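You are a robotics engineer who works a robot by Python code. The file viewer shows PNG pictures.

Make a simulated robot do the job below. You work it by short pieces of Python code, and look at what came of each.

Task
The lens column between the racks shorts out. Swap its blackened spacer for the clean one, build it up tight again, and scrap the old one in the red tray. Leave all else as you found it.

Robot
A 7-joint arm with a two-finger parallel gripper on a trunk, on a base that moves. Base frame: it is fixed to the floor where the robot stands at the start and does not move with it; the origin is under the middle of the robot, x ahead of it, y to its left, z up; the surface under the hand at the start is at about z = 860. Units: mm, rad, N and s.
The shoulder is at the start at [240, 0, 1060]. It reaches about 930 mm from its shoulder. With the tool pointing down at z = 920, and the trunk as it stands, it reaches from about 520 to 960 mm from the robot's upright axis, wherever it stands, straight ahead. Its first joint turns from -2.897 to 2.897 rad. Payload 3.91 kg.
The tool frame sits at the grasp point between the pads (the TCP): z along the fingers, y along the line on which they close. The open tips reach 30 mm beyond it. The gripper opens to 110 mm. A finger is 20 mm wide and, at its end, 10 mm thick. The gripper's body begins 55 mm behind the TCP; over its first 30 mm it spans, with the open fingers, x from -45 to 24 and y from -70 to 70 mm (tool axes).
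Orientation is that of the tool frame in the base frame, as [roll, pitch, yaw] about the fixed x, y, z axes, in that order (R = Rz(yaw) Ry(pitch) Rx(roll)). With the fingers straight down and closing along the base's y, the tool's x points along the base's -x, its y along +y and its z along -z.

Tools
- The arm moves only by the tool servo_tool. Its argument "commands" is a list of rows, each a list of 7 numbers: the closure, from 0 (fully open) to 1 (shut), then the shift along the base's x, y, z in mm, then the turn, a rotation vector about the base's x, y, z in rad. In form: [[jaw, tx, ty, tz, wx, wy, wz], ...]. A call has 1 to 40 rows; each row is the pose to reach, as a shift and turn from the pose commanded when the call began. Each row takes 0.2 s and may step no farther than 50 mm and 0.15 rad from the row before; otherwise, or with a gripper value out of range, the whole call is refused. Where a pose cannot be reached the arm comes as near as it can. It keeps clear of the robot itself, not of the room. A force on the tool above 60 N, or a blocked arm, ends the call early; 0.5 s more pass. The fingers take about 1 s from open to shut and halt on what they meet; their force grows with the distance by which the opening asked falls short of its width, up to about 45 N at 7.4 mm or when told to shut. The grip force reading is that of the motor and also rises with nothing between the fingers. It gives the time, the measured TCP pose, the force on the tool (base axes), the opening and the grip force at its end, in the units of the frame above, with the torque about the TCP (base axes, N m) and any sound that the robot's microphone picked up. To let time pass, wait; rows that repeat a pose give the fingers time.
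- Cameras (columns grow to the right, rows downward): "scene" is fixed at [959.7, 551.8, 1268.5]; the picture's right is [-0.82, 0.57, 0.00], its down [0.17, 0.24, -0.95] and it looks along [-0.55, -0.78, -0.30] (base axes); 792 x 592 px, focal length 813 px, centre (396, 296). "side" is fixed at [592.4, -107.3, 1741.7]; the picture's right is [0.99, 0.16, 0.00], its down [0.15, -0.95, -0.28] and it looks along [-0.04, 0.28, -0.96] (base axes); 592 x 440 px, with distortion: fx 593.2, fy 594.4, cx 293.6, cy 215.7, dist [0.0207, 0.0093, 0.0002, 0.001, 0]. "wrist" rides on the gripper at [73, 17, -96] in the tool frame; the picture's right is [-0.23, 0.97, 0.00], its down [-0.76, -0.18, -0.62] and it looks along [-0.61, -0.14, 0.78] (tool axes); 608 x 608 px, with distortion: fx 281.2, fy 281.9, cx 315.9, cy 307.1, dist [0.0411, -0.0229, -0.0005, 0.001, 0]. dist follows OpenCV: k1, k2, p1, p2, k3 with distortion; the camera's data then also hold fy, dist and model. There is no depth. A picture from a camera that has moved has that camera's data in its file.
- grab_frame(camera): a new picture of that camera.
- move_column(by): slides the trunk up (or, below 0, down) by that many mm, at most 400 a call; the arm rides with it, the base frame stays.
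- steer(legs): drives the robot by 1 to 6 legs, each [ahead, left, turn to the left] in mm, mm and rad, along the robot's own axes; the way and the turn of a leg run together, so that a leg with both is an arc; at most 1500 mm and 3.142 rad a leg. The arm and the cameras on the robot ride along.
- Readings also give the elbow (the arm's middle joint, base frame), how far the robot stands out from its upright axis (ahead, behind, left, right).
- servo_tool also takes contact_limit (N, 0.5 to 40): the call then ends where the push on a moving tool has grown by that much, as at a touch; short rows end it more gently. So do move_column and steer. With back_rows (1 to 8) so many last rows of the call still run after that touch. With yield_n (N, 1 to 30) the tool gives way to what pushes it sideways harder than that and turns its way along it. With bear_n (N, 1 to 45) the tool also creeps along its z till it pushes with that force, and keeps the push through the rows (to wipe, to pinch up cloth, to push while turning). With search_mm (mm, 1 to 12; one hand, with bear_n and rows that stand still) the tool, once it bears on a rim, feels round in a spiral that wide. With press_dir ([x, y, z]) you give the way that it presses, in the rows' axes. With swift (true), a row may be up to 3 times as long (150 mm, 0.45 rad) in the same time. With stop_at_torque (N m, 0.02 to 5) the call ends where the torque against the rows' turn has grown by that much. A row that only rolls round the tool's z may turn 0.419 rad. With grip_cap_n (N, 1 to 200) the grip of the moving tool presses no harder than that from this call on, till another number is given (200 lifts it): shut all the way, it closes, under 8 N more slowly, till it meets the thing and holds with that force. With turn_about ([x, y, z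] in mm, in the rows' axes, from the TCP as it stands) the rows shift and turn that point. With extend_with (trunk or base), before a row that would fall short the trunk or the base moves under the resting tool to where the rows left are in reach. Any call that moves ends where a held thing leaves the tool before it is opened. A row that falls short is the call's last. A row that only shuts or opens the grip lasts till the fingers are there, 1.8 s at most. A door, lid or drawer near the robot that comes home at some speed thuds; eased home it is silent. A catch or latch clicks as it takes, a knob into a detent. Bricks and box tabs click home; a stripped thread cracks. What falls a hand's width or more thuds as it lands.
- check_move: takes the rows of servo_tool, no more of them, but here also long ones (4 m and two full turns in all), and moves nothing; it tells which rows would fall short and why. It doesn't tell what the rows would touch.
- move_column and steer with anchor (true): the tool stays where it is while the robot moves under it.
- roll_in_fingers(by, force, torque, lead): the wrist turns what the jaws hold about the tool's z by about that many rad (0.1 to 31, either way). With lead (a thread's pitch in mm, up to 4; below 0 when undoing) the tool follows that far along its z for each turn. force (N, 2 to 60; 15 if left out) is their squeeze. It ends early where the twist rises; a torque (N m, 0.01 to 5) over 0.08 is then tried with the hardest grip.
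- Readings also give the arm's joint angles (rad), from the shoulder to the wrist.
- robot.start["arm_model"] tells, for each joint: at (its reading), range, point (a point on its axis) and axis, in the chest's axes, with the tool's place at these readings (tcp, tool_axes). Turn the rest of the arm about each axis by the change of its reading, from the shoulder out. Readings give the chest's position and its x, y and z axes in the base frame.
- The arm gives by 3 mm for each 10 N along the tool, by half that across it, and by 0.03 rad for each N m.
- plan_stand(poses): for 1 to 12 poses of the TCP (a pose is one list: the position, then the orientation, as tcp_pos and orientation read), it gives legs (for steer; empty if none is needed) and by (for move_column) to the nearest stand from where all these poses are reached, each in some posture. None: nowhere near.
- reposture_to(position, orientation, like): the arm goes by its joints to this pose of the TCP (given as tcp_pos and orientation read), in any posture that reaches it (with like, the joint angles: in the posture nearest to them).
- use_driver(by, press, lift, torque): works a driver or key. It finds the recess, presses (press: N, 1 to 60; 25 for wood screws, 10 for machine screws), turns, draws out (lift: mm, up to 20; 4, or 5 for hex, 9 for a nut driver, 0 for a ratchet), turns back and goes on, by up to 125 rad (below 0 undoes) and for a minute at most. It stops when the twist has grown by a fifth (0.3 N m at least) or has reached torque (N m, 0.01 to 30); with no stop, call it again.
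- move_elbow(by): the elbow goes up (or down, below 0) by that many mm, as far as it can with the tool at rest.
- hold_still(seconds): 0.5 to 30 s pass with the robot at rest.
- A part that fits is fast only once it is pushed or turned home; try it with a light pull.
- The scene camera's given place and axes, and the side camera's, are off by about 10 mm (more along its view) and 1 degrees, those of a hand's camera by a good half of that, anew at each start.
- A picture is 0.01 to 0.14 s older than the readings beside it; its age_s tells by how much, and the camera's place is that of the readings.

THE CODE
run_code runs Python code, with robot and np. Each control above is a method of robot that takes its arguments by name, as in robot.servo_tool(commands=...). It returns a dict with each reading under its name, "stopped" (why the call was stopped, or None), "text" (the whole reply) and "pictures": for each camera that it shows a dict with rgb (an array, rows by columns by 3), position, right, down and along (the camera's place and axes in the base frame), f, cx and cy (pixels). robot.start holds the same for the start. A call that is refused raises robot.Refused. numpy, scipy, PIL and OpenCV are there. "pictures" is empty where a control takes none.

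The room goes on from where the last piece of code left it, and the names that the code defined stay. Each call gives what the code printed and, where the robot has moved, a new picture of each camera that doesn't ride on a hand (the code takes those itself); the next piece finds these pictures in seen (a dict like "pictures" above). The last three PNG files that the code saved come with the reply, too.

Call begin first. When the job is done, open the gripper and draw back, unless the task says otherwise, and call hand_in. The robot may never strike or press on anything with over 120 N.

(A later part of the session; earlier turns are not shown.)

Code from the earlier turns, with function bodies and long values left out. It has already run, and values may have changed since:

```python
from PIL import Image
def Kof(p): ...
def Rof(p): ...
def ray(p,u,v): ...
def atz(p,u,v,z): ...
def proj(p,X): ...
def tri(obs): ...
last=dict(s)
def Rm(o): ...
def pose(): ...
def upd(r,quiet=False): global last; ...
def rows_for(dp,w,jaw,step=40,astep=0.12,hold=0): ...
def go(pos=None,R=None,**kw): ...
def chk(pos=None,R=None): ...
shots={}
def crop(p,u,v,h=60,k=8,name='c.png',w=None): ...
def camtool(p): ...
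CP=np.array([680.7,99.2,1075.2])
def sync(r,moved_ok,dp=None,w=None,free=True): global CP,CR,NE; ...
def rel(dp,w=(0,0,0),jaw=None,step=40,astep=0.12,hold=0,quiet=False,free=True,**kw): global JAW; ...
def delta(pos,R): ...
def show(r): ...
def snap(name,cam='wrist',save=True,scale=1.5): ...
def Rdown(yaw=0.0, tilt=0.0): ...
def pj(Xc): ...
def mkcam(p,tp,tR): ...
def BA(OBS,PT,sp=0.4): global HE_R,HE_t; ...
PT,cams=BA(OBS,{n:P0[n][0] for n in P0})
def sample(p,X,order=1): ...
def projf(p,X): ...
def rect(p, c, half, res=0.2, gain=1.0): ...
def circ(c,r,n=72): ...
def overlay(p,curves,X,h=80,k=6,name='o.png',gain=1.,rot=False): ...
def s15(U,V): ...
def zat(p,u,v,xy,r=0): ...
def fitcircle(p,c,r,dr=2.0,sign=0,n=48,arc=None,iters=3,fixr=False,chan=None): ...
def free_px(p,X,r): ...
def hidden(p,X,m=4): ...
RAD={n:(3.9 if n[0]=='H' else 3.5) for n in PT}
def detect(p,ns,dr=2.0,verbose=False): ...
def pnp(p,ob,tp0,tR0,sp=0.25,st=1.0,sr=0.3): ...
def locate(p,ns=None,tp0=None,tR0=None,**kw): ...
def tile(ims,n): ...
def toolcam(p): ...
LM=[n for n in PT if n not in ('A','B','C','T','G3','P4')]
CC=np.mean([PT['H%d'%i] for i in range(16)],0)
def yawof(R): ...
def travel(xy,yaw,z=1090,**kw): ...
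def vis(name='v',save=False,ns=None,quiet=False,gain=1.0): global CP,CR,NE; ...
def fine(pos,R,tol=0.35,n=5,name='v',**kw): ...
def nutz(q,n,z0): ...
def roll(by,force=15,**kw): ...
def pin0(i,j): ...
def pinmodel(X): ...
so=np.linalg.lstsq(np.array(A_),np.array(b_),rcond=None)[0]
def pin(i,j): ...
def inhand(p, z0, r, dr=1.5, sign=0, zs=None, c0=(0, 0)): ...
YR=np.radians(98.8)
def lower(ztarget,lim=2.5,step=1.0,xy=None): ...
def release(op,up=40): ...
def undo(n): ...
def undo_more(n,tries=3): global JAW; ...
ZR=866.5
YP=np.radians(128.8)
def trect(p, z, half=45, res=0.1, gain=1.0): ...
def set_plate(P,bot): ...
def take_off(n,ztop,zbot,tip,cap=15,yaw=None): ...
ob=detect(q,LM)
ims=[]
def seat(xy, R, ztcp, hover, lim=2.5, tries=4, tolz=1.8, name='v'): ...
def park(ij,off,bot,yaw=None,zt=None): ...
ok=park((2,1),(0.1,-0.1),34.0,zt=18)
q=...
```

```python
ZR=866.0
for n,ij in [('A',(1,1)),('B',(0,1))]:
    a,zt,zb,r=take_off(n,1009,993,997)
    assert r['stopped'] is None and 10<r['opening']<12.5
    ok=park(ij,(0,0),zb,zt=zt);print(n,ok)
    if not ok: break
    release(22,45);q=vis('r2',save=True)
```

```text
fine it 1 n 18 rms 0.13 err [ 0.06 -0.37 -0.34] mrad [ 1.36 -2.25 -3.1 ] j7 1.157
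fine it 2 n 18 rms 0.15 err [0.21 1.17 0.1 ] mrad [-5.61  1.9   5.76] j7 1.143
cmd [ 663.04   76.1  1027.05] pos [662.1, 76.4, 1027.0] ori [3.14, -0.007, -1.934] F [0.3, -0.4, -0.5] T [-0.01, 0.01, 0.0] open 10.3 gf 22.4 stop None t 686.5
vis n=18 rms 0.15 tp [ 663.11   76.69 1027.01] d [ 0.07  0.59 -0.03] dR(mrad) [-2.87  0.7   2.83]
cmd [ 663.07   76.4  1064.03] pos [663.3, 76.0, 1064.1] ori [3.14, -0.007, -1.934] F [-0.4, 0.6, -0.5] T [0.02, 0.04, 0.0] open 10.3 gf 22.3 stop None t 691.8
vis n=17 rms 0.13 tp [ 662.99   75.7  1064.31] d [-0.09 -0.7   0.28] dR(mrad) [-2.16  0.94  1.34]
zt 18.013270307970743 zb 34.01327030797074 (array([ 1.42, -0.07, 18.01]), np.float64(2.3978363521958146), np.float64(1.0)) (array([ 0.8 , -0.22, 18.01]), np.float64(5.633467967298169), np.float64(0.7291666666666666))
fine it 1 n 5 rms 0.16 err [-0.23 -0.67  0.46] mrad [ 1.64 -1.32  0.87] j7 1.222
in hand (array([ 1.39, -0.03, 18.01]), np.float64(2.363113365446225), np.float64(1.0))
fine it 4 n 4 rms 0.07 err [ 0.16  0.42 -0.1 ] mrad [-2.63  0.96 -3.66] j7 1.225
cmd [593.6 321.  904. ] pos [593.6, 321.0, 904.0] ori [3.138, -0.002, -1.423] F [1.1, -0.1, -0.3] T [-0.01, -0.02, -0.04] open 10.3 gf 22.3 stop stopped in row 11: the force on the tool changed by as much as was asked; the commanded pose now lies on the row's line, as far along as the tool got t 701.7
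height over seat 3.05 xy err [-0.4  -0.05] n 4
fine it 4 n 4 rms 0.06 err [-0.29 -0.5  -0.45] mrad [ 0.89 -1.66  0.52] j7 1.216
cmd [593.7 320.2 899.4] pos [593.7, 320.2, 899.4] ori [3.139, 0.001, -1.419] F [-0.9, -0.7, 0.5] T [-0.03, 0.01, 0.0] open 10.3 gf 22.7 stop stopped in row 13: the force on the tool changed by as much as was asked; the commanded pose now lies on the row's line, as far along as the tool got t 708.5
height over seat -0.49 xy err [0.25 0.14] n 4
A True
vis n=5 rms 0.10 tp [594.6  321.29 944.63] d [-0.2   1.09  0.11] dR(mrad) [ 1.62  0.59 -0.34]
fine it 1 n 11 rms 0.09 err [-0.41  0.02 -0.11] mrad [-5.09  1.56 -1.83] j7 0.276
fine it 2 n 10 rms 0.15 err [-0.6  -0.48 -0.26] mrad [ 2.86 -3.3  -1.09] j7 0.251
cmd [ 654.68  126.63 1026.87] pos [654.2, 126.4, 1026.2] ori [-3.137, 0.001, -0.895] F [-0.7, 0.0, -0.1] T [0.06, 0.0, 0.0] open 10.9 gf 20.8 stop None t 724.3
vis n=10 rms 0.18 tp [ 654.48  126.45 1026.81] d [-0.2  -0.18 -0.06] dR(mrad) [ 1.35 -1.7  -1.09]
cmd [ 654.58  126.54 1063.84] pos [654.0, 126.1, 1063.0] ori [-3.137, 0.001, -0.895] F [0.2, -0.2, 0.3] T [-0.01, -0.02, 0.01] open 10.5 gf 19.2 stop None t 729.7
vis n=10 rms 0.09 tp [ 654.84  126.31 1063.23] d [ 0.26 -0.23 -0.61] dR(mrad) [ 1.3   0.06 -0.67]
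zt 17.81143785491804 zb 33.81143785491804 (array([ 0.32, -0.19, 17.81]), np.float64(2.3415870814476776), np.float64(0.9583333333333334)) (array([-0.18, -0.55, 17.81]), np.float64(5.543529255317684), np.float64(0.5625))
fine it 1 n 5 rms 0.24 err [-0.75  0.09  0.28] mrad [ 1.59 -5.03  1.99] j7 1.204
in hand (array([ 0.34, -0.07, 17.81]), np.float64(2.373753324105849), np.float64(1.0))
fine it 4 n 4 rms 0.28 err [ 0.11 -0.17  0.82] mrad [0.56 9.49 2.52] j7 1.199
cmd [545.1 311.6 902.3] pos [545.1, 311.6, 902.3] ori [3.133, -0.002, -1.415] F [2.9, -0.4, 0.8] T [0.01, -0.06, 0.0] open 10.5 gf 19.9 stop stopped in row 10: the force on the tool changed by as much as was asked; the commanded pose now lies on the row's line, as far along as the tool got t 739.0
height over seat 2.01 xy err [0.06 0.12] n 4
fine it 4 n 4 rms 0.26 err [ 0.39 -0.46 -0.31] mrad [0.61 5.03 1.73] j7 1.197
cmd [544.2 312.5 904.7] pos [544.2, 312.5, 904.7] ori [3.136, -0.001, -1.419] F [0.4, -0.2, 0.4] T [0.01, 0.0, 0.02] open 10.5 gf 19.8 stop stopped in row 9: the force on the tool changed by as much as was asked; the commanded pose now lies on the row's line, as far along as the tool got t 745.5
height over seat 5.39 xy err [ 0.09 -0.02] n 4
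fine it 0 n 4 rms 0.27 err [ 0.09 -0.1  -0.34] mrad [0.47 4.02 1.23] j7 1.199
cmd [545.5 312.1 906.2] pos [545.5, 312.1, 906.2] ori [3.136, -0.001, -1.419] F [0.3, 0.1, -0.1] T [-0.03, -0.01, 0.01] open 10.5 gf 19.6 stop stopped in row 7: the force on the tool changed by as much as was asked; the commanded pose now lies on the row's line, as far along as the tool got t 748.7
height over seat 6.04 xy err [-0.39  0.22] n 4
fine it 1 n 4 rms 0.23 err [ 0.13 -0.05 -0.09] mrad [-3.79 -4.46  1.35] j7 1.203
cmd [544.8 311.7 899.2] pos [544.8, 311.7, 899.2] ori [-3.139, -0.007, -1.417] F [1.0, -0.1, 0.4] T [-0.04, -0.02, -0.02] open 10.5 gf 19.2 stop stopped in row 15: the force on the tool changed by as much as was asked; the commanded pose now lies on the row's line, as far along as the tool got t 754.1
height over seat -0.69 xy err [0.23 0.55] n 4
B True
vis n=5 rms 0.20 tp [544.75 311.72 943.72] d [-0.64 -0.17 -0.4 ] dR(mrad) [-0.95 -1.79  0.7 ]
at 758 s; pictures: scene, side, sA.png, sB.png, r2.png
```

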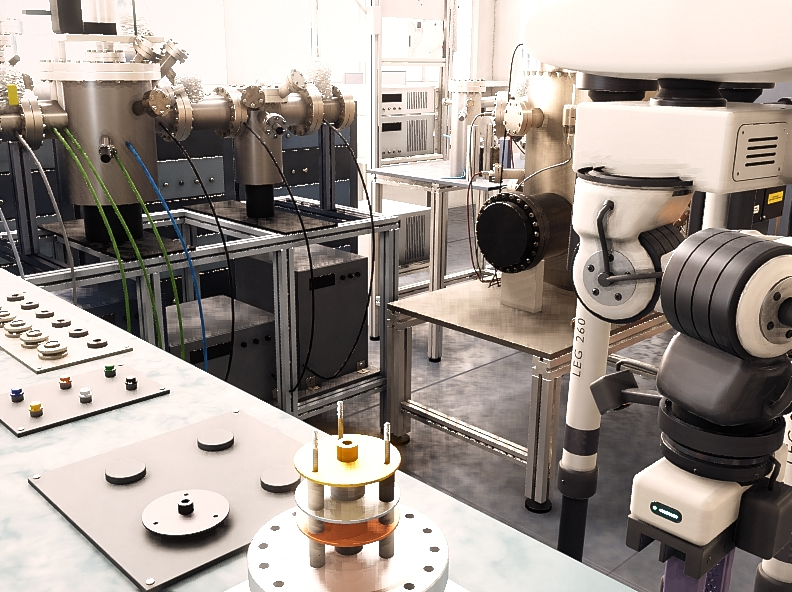

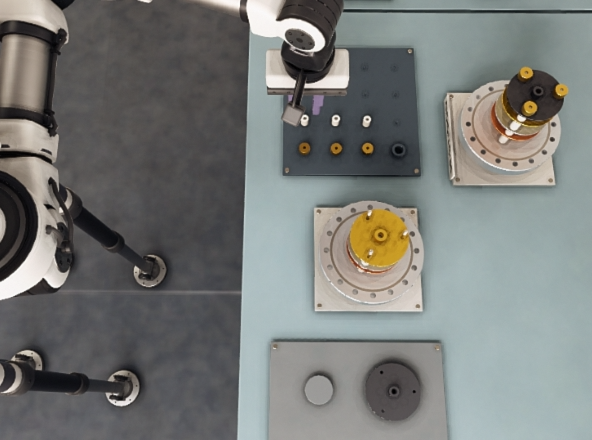

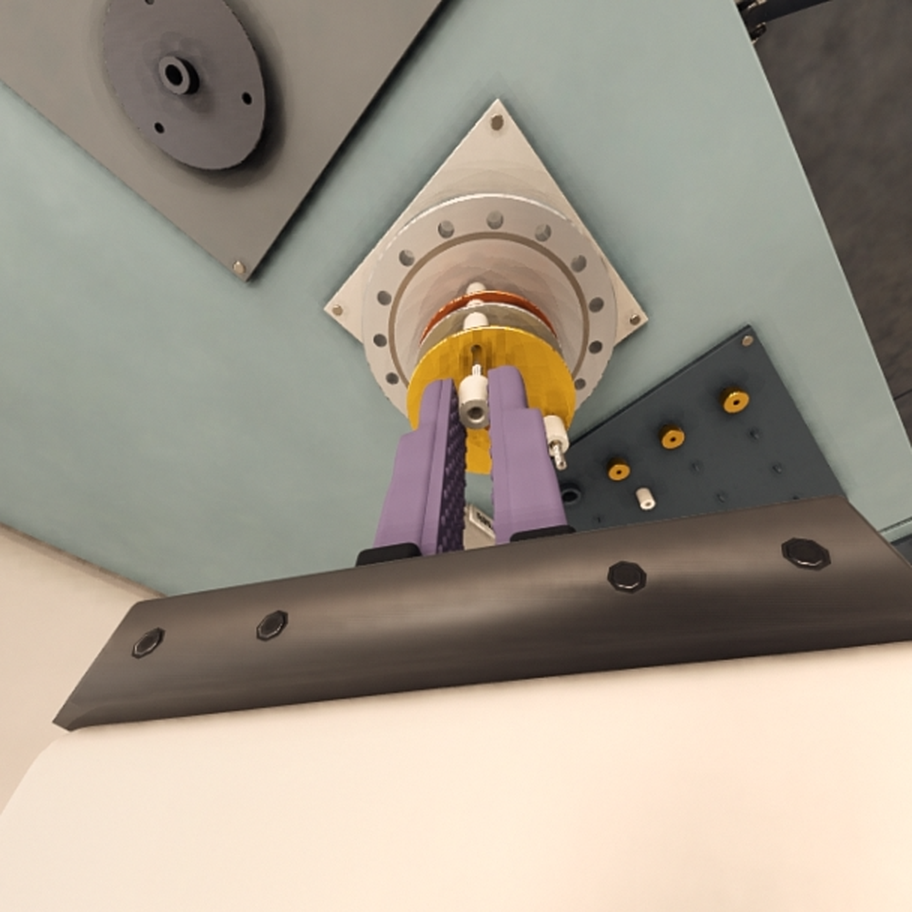

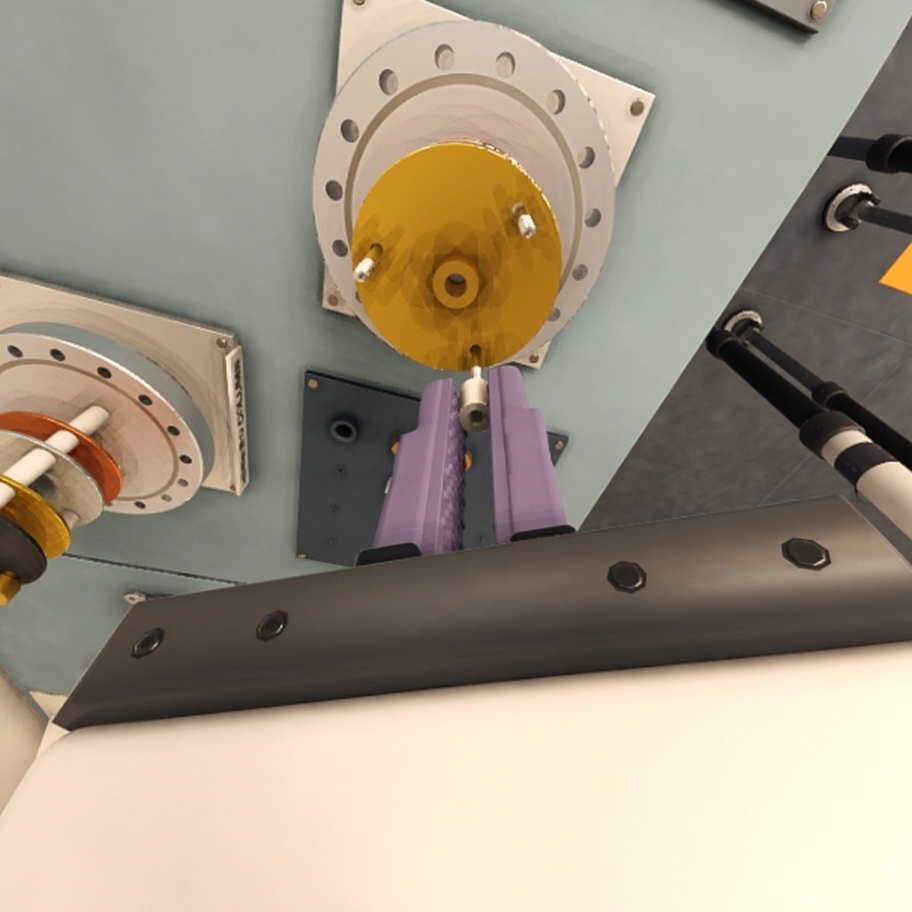

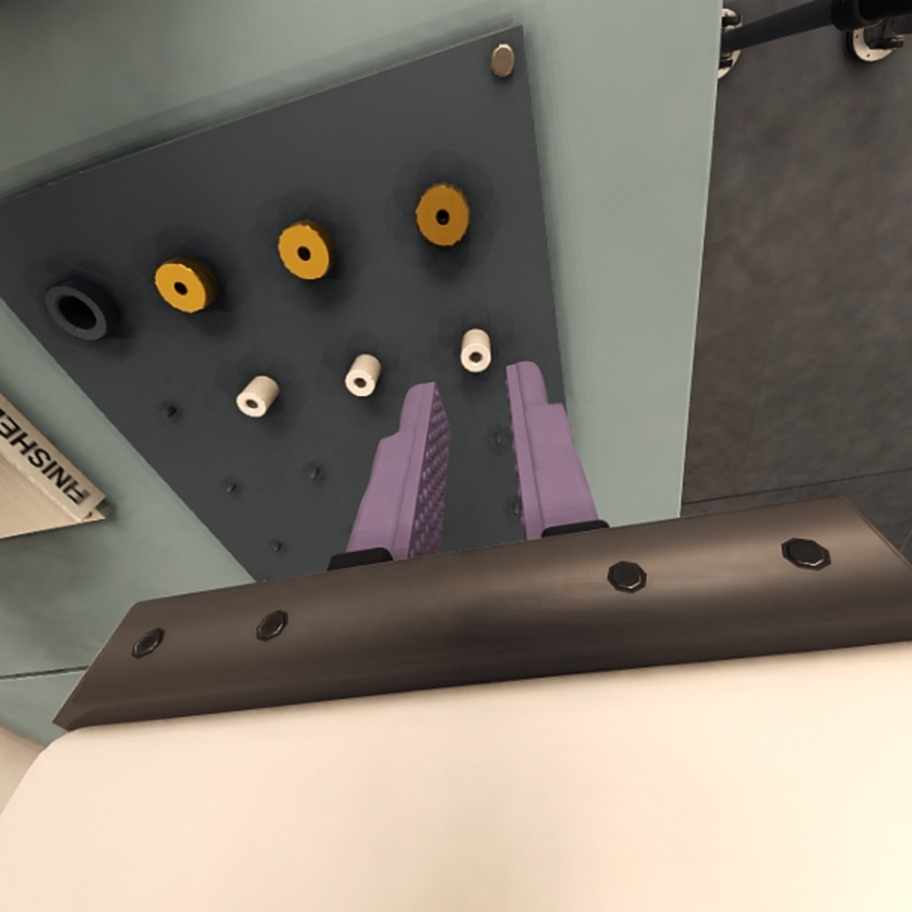

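```python
travel(CC[:2],YP,z=1090,jaw=1-23/110)
q=fine([*CC[:2],1064],Rdown(YP),n=3)
for z in (1002,1003,1004): print(z,fitcircle(q,[*CC[:2],z],7.6,dr=1.5),fitcircle(q,[*CC[:2],z],3.5,dr=1.5))
r=go([*CC[:2],1026],Rdown(YP),step=2,contact_limit=4);assert r['stopped'] is None
q=fine([*CC[:2],1025],Rdown(YP),n=4,tol=0.3)
rel([0,0,0],jaw=1,hold=3,grip_cap_n=25,free=False)
q=vis('gp0',save=True,gain=0.5)
```

```text
fine it 2 n 15 rms 0.22 err [ 0.33 -0.68 -0.28] mrad [ 2.67  2.64 -1.79] j7 0.229
1002 (array([ 673.75,  105.07, 1002.  ]), np.float64(8.253216259047242), np.float64(0.9583333333333334)) (array([ 673.74,  105.19, 1002.  ]), np.float64(3.994381644073214), np.float64(1.0))
1003 (array([ 673.96,  104.64, 1003.  ]), np.float64(8.202375502553217), np.float64(0.9583333333333334)) (array([ 673.94,  104.75, 1003.  ]), np.float64(3.970622488951592), np.float64(1.0))
1004 (array([ 674.16,  104.2 , 1004.  ]), np.float64(8.147416158439924), np.float64(0.9583333333333334)) (array([ 674.14,  104.32, 1004.  ]), np.float64(3.943339883902903), np.float64(1.0))
cmd [ 673.78  103.49 1026.  ] pos [672.0, 102.3, 1025.6] ori [-3.137, 0.002, -0.898] F [0.5, 0.0, 0.5] T [0.02, 0.01, 0.0] open 22.6 gf 0.1 stop None t 767.1
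fine it 3 n 14 rms 0.19 err [0.15 0.62 0.18] mrad [-5.9   1.56 -3.4 ] j7 0.215
cmd [ 673.86  103.8  1025.09] pos [674.2, 104.6, 1025.9] ori [3.138, -0.005, -0.897] F [-0.2, -0.6, 0.1] T [0.02, -0.02, -0.01] open 15.3 gf 22.3 stop None t 771.0
vis n=14 rms 0.18 tp [ 673.95  104.13 1025.13] d [0.09 0.33 0.05] dR(mrad) [-2.69  1.   -1.63]
at 771 s; pictures: scene, side, gp0.png
```

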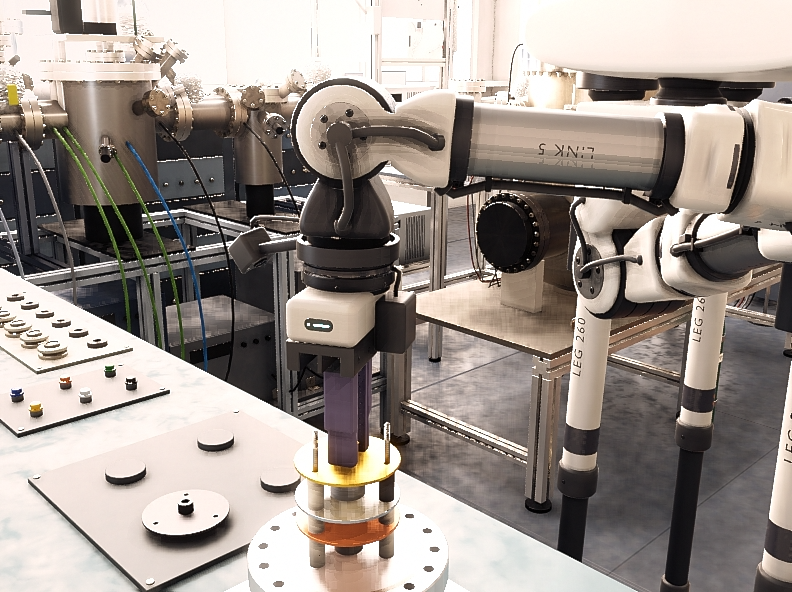

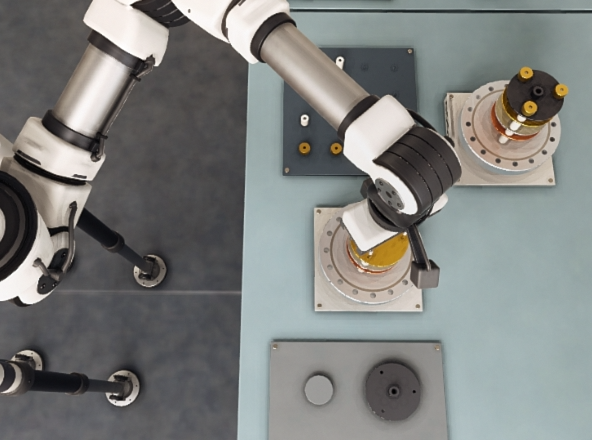

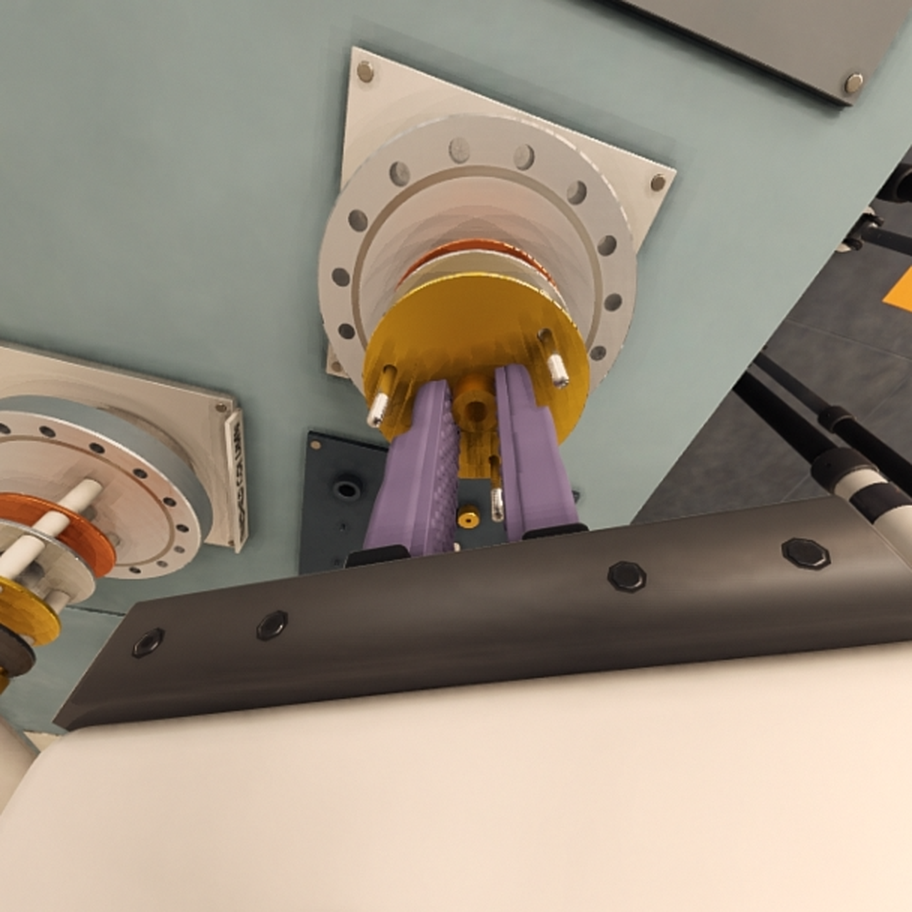

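```python
r=rel([0,0,39],step=1,contact_limit=8,free=False)
q=vis('gp1',save=True,gain=0.5)
p=snap('sc','scene',save=False);crop(p,347,450,h=65,w=65,k=7,name='c.png')
Image.fromarray(trect(shots['gp1'],32,gain=1.2)).save('r.png')
```

```text
cmd [ 673.9   103.96 1064.11] pos [674.3, 104.6, 1064.2] ori [3.138, -0.007, -0.897] F [-0.2, 0.2, -0.1] T [0.02, 0.0, -0.04] open 15.3 gf 22.4 stop None t 779.3
vis n=14 rms 0.13 tp [ 673.76  103.67 1063.12] d [-0.14 -0.29 -0.99] dR(mrad) [-3.41 -3.31 -0.87]
at 779 s; pictures: scene, side, gp1.png, c.png, r.png
```

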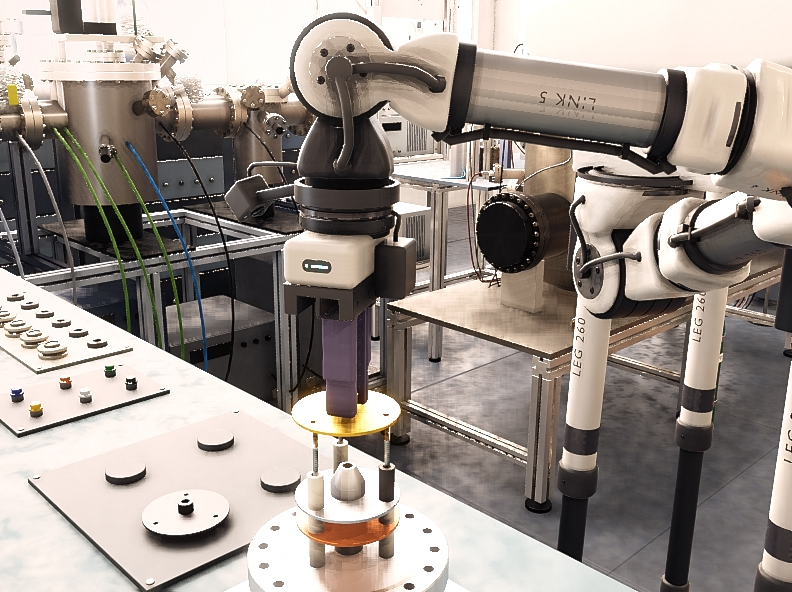

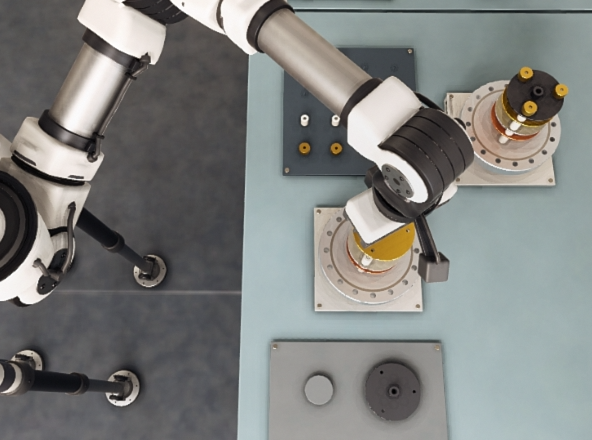

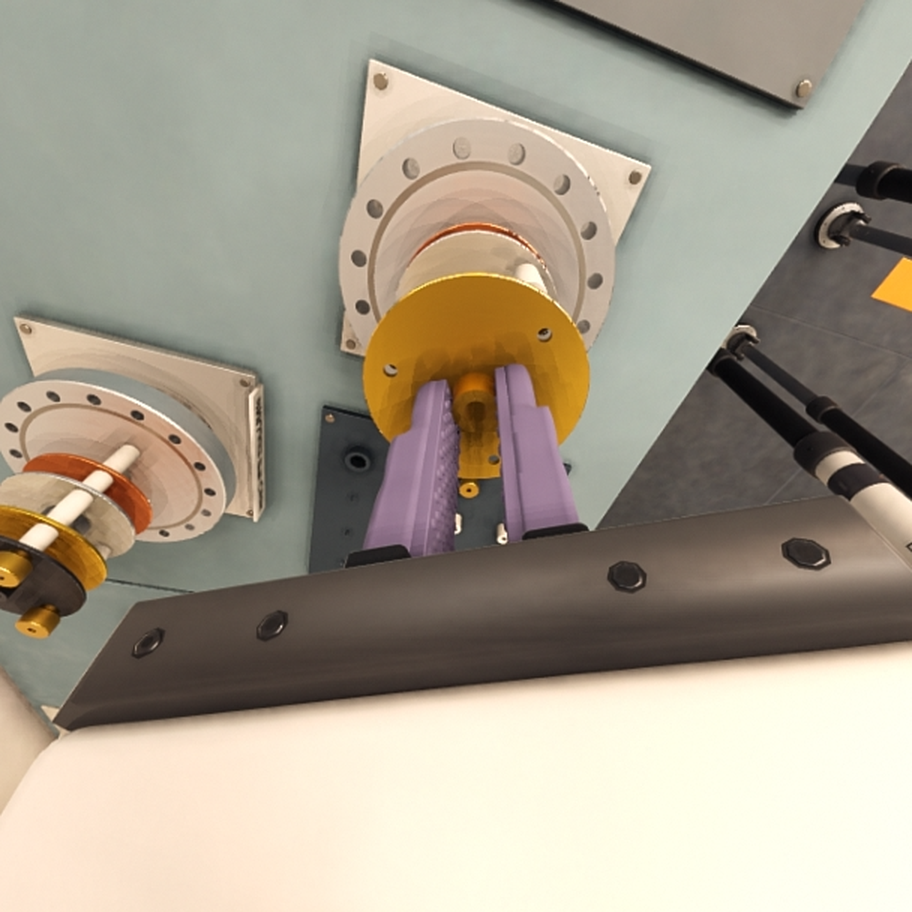

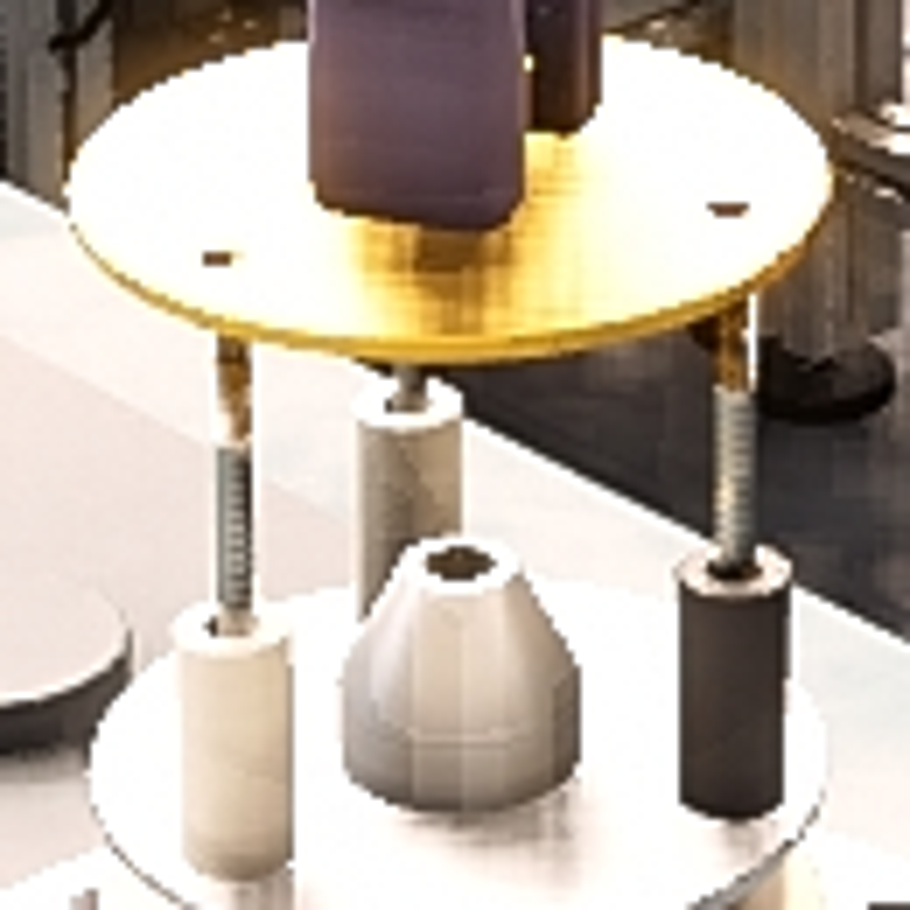

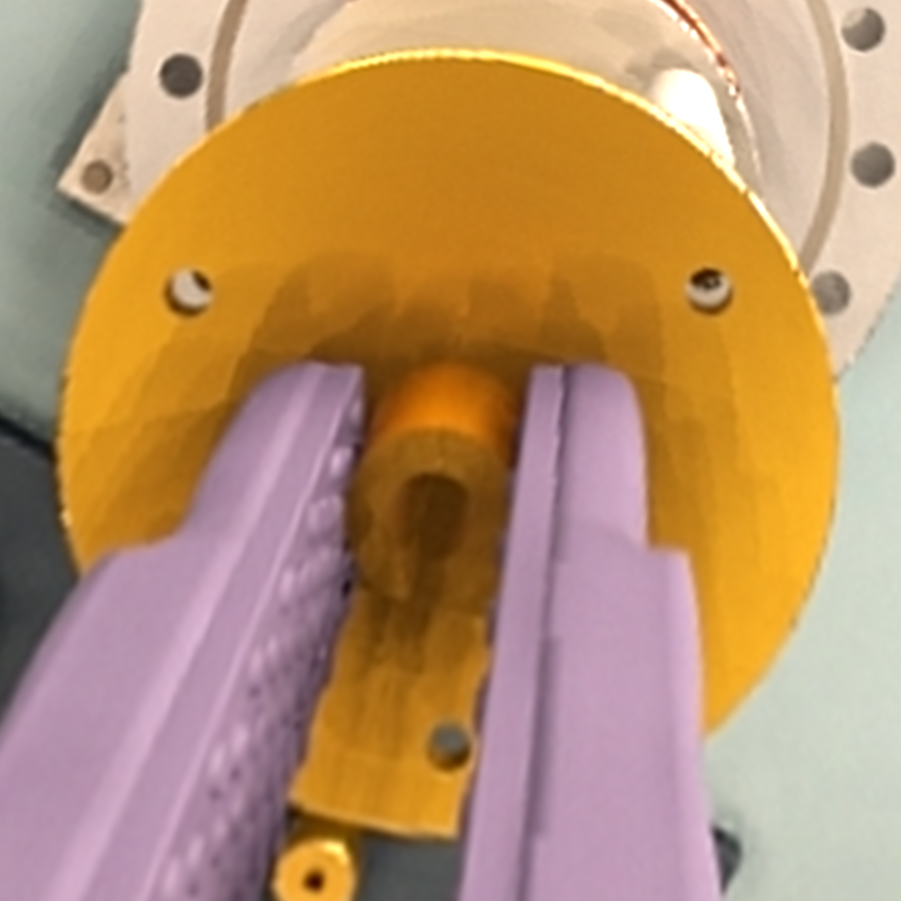

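```python
LM.remove('P1');LM.append('P4')
ok=set_plate('P1',34.1);print(ok,last['elbow'])
if ok:
    GP_pose=(cams['v']['tp'].copy(),cams['v']['tR'].copy());shots['gp2']=shots['v']
    release(26,40);q=vis('gp3',save=True)
```

```text
fine it 1 n 8 rms 0.11 err [ 1.05 -0.05  0.7 ] mrad [ 1.29 -1.78 -0.55] j7 -0.365
fine it 1 n 1 rms 0.01 err [ 1.   -0.97 -0.41] mrad [ 1.58 -1.37 -0.22] j7 -0.398
cmd [630.5 -97.  909. ] pos [630.5, -97.0, 909.0] ori [-3.14, 0.0, -0.895] F [-0.6, 0.0, -0.2] T [-0.02, 0.01, 0.01] open 15.3 gf 22.1 stop stopped in row 13: the force on the tool changed by as much as was asked; the commanded pose now lies on the row's line, as far along as the tool got t 787.8
vis n=0 rms 0.00 tp [630.5 -97.  909. ] d [0. 0. 0.] dR(mrad) [0. 0. 0.]
bottom above pedestal 1.1000000000000227
True [500.3, 236.1, 1139.5]
vis n=4 rms 0.14 tp [630.42 -97.12 948.83] d [-0.18  0.28  0.38] dR(mrad) [-2.1  -1.14  2.36]
at 791 s; pictures: scene, side, gp3.png
```

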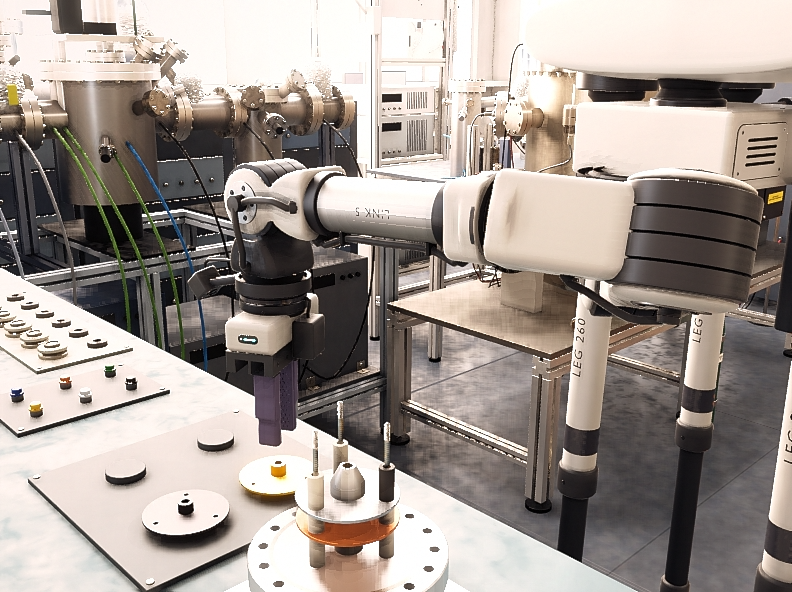

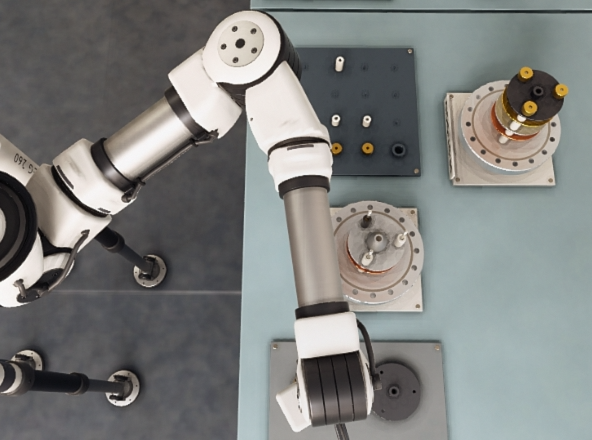

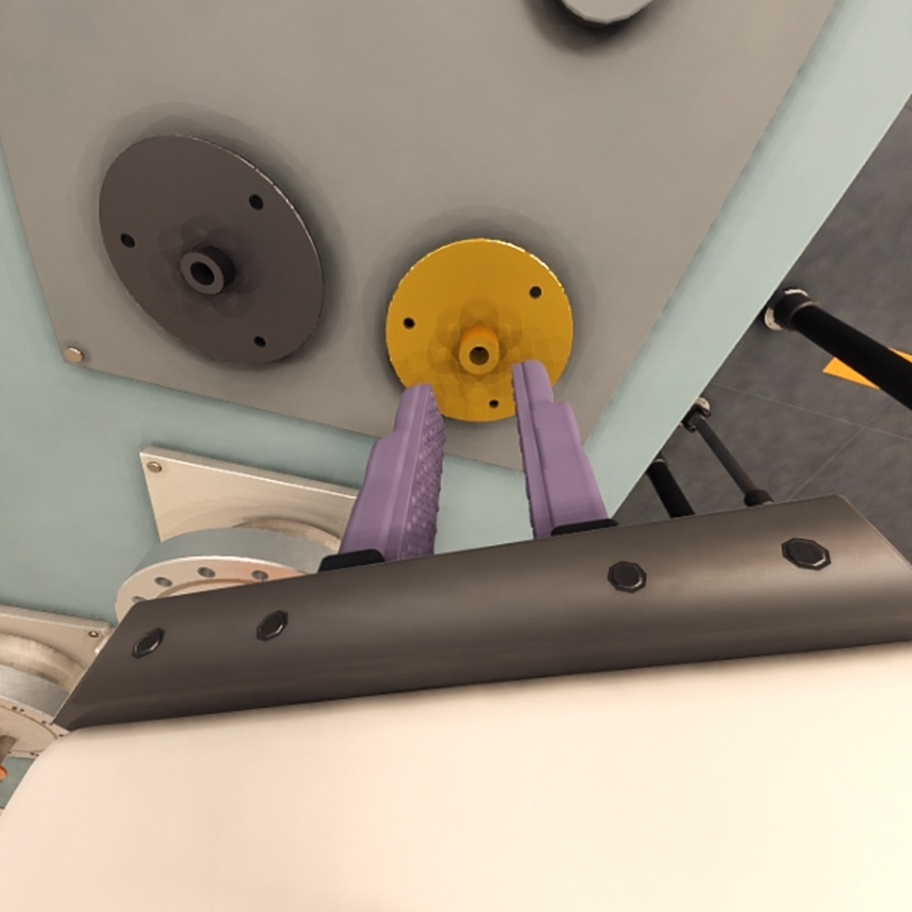

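```python
for i in range(3):
    f=fitcircle(cams['r2'],pin(i,1)*[1,1,0]+[0,0,882.2],2.35,dr=1.5,sign=1);print(i,f,f[0]-pin(i,1))
    PT['HS%d'%i]=f[0];RAD['HS%d'%i]=2.35;LM.append('HS%d'%i)
a,zt,zb,r=take_off('B',991,965,976)
overlay(toolcam(shots['sB']),[circ([0,0,zt],2.35,16),circ([0,0,zt],5.7,24),circ([0,0,zb],5.7,24)],[0,0,25],h=35,k=12,gain=1.6)
```

```text
0 (array([545.44, 310.91, 882.2 ]), np.float64(2.320825087759647), np.float64(1.0)) [ 0.16 -0.11 15.7 ]
1 (array([594.9 , 318.63, 882.2 ]), np.float64(2.3287762810196013), np.float64(1.0)) [ 0.11 -0.05 15.7 ]
2 (array([644.5 , 325.42, 882.2 ]), np.float64(2.2882513356526046), np.float64(1.0)) [ 0.2  -0.93 15.7 ]
fine it 1 n 12 rms 0.14 err [ 0.02  0.38 -0.32] mrad [ 4.33  4.58 -0.88] j7 0.211
fine it 2 n 6 rms 0.16 err [ 0.09 -0.35  0.15] mrad [ 0.13 -2.16  3.64] j7 0.187
cmd [ 655.03  126.69 1006.07] pos [654.4, 127.2, 1006.1] ori [3.14, -0.005, -0.892] F [0.6, -0.6, -0.8] T [-0.03, 0.05, 0.01] open 10.9 gf 12.0 stop None t 803.4
vis n=6 rms 0.15 tp [ 655.14  126.61 1006.14] d [ 0.11 -0.09  0.06] dR(mrad) [-0.49 -1.08  1.28]
cmd [ 655.08  126.65 1071.11] pos [654.3, 128.1, 1070.3] ori [3.14, -0.005, -0.892] F [0.9, 0.7, -0.3] T [-0.02, 0.03, -0.01] open 10.7 gf 21.6 stop None t 811.5
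vis n=12 rms 0.10 tp [ 654.25  127.68 1071.5 ] d [-0.83  1.03  0.39] dR(mrad) [-5.21 -0.27  1.56]
zt 15.137550580944435 zb 41.137550580944435 (array([ 0.56,  0.05, 15.14]), np.float64(2.405571043531671), np.float64(0.8541666666666666)) (array([-0.03, -0.76, 15.14]), np.float64(5.592256511927785), np.float64(0.6458333333333334))
at 812 s; pictures: scene, side, sB.png, o.png
```

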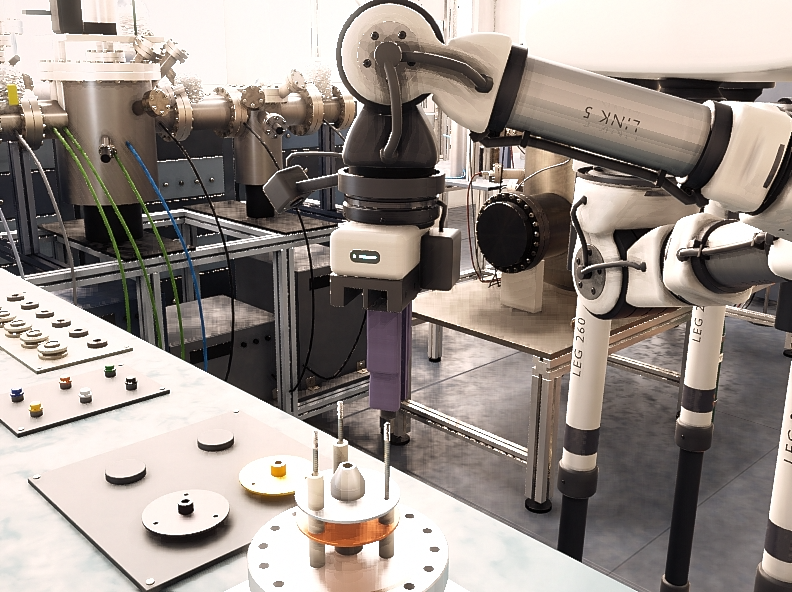

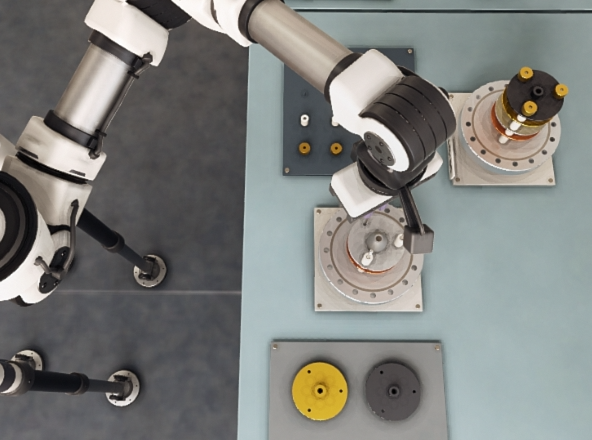

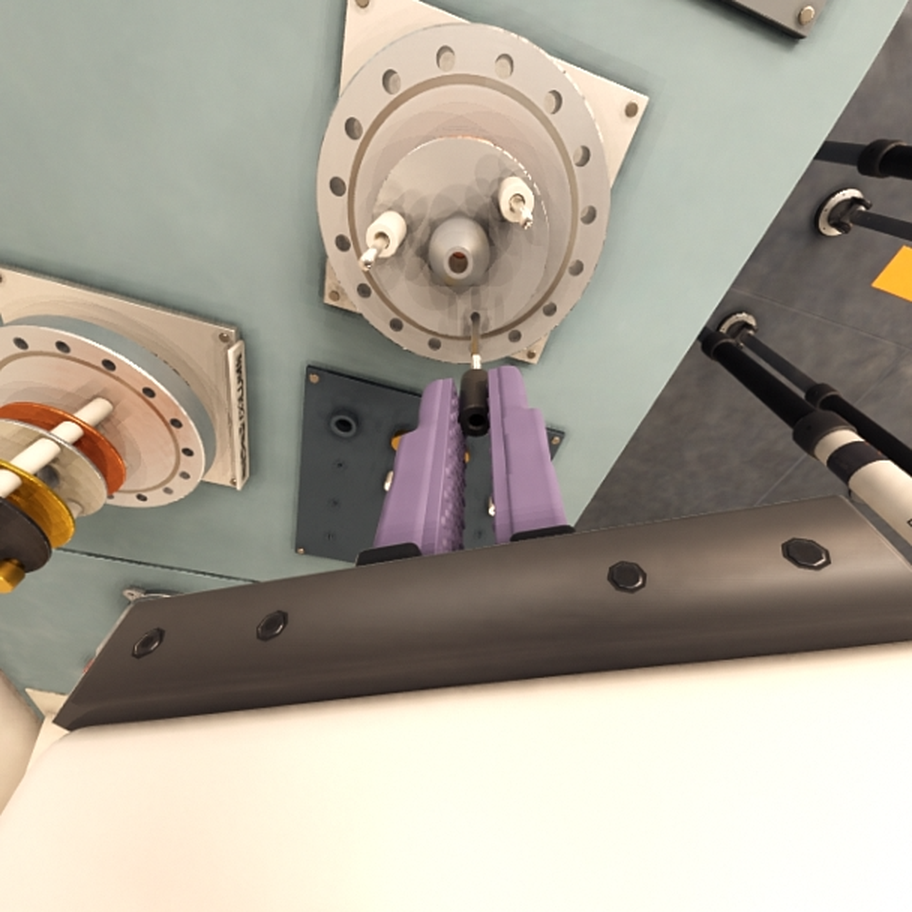

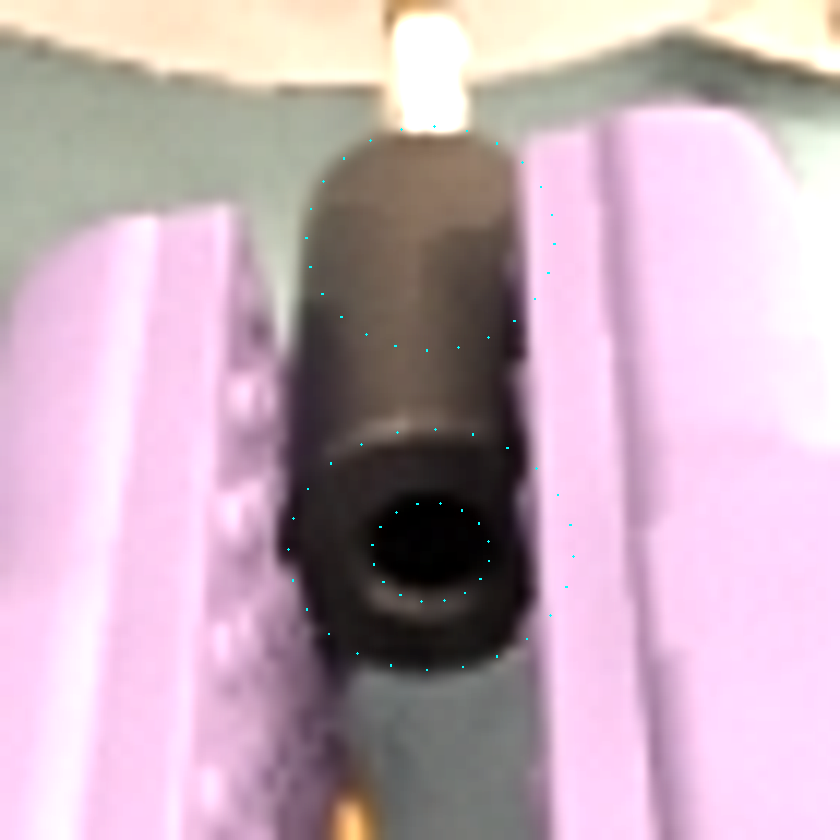

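```python
def seat(xy,R,ztcp,hover,lim=4,tries=4,tolz=1.5,name='v',over=3.5):
    for k in range(tries):
        fine([*xy,ztcp+hover],R,tol=0.3,n=5)
        for m in range(4):
            r=lower(ztcp-over,xy=xy,lim=lim)
            q=vis(name,save=False,quiet=True);h=q['tp'][2]-ztcp;print('height over seat %.2f'%h,'xy err',q['tp'][:2]-xy,'n',q['n'])
            if abs(h)<tolz and (r['stopped'] is not None or r['contact_force'][2]>1.0): return True
            if h<0: return False
            if h>hover-4.5: break   # caught at the tip
        rel([0,0,max(2,hover-h)],step=2,quiet=True)
    return False
ok=park((3,1),(0.1,0),zb);print(ok)
if ok:
    release(22,50);q=vis('r3',save=True)
    Xc=np.array([587,419.2,892.])
    go([Xc[0],Xc[1]-20,960],Rdown(YR),quiet=True,hold=1);q=vis('r4',save=True);print(last['joint angles'],last['elbow'])
    print(fitcircle(q,Xc,5.7),fitcircle(q,Xc,2.35,dr=1.5,sign=1))
```

```text
fine it 1 n 7 rms 0.24 err [-0.77 -0.76  0.17] mrad [-0.86 -3.35 -1.35] j7 1.299
fine it 4 n 6 rms 0.32 err [-0.1  -0.19 -0.16] mrad [0.89 2.7  3.05] j7 1.29
cmd [693.  334.1 906.2] pos [693.0, 334.1, 906.2] ori [3.138, 0.0, -1.416] F [-0.3, -0.5, 0.4] T [-0.02, -0.04, 0.05] open 10.7 gf 22.0 stop stopped in row 14: the force on the tool changed by as much as was asked; the commanded pose now lies on the row's line, as far along as the tool got t 821.8
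height over seat -0.10 xy err [-0.34  0.07] n 6
True
vis n=9 rms 0.41 tp [693.89 334.49 957.12] d [0.44 0.31 0.08] dR(mrad) [-1.34  1.11  0.07]
vis n=5 rms 0.29 tp [586.9  397.01 958.82] d [-0.1  -2.19 -1.18] dR(mrad) [ 0.25  0.45 -9.13]
[-1.695, 1.742, 1.452, 1.655, 1.389, 1.674, 1.449] [233.8, 358.0, 1121.2]
(array([587.  , 418.38, 892.  ]), np.float64(6.313458520279328), np.float64(0.6666666666666666)) (array([587.03, 418.47, 892.  ]), np.float64(2.3651999543946673), np.float64(1.0))
at 827 s; pictures: scene, side, r3.png, r4.png
```

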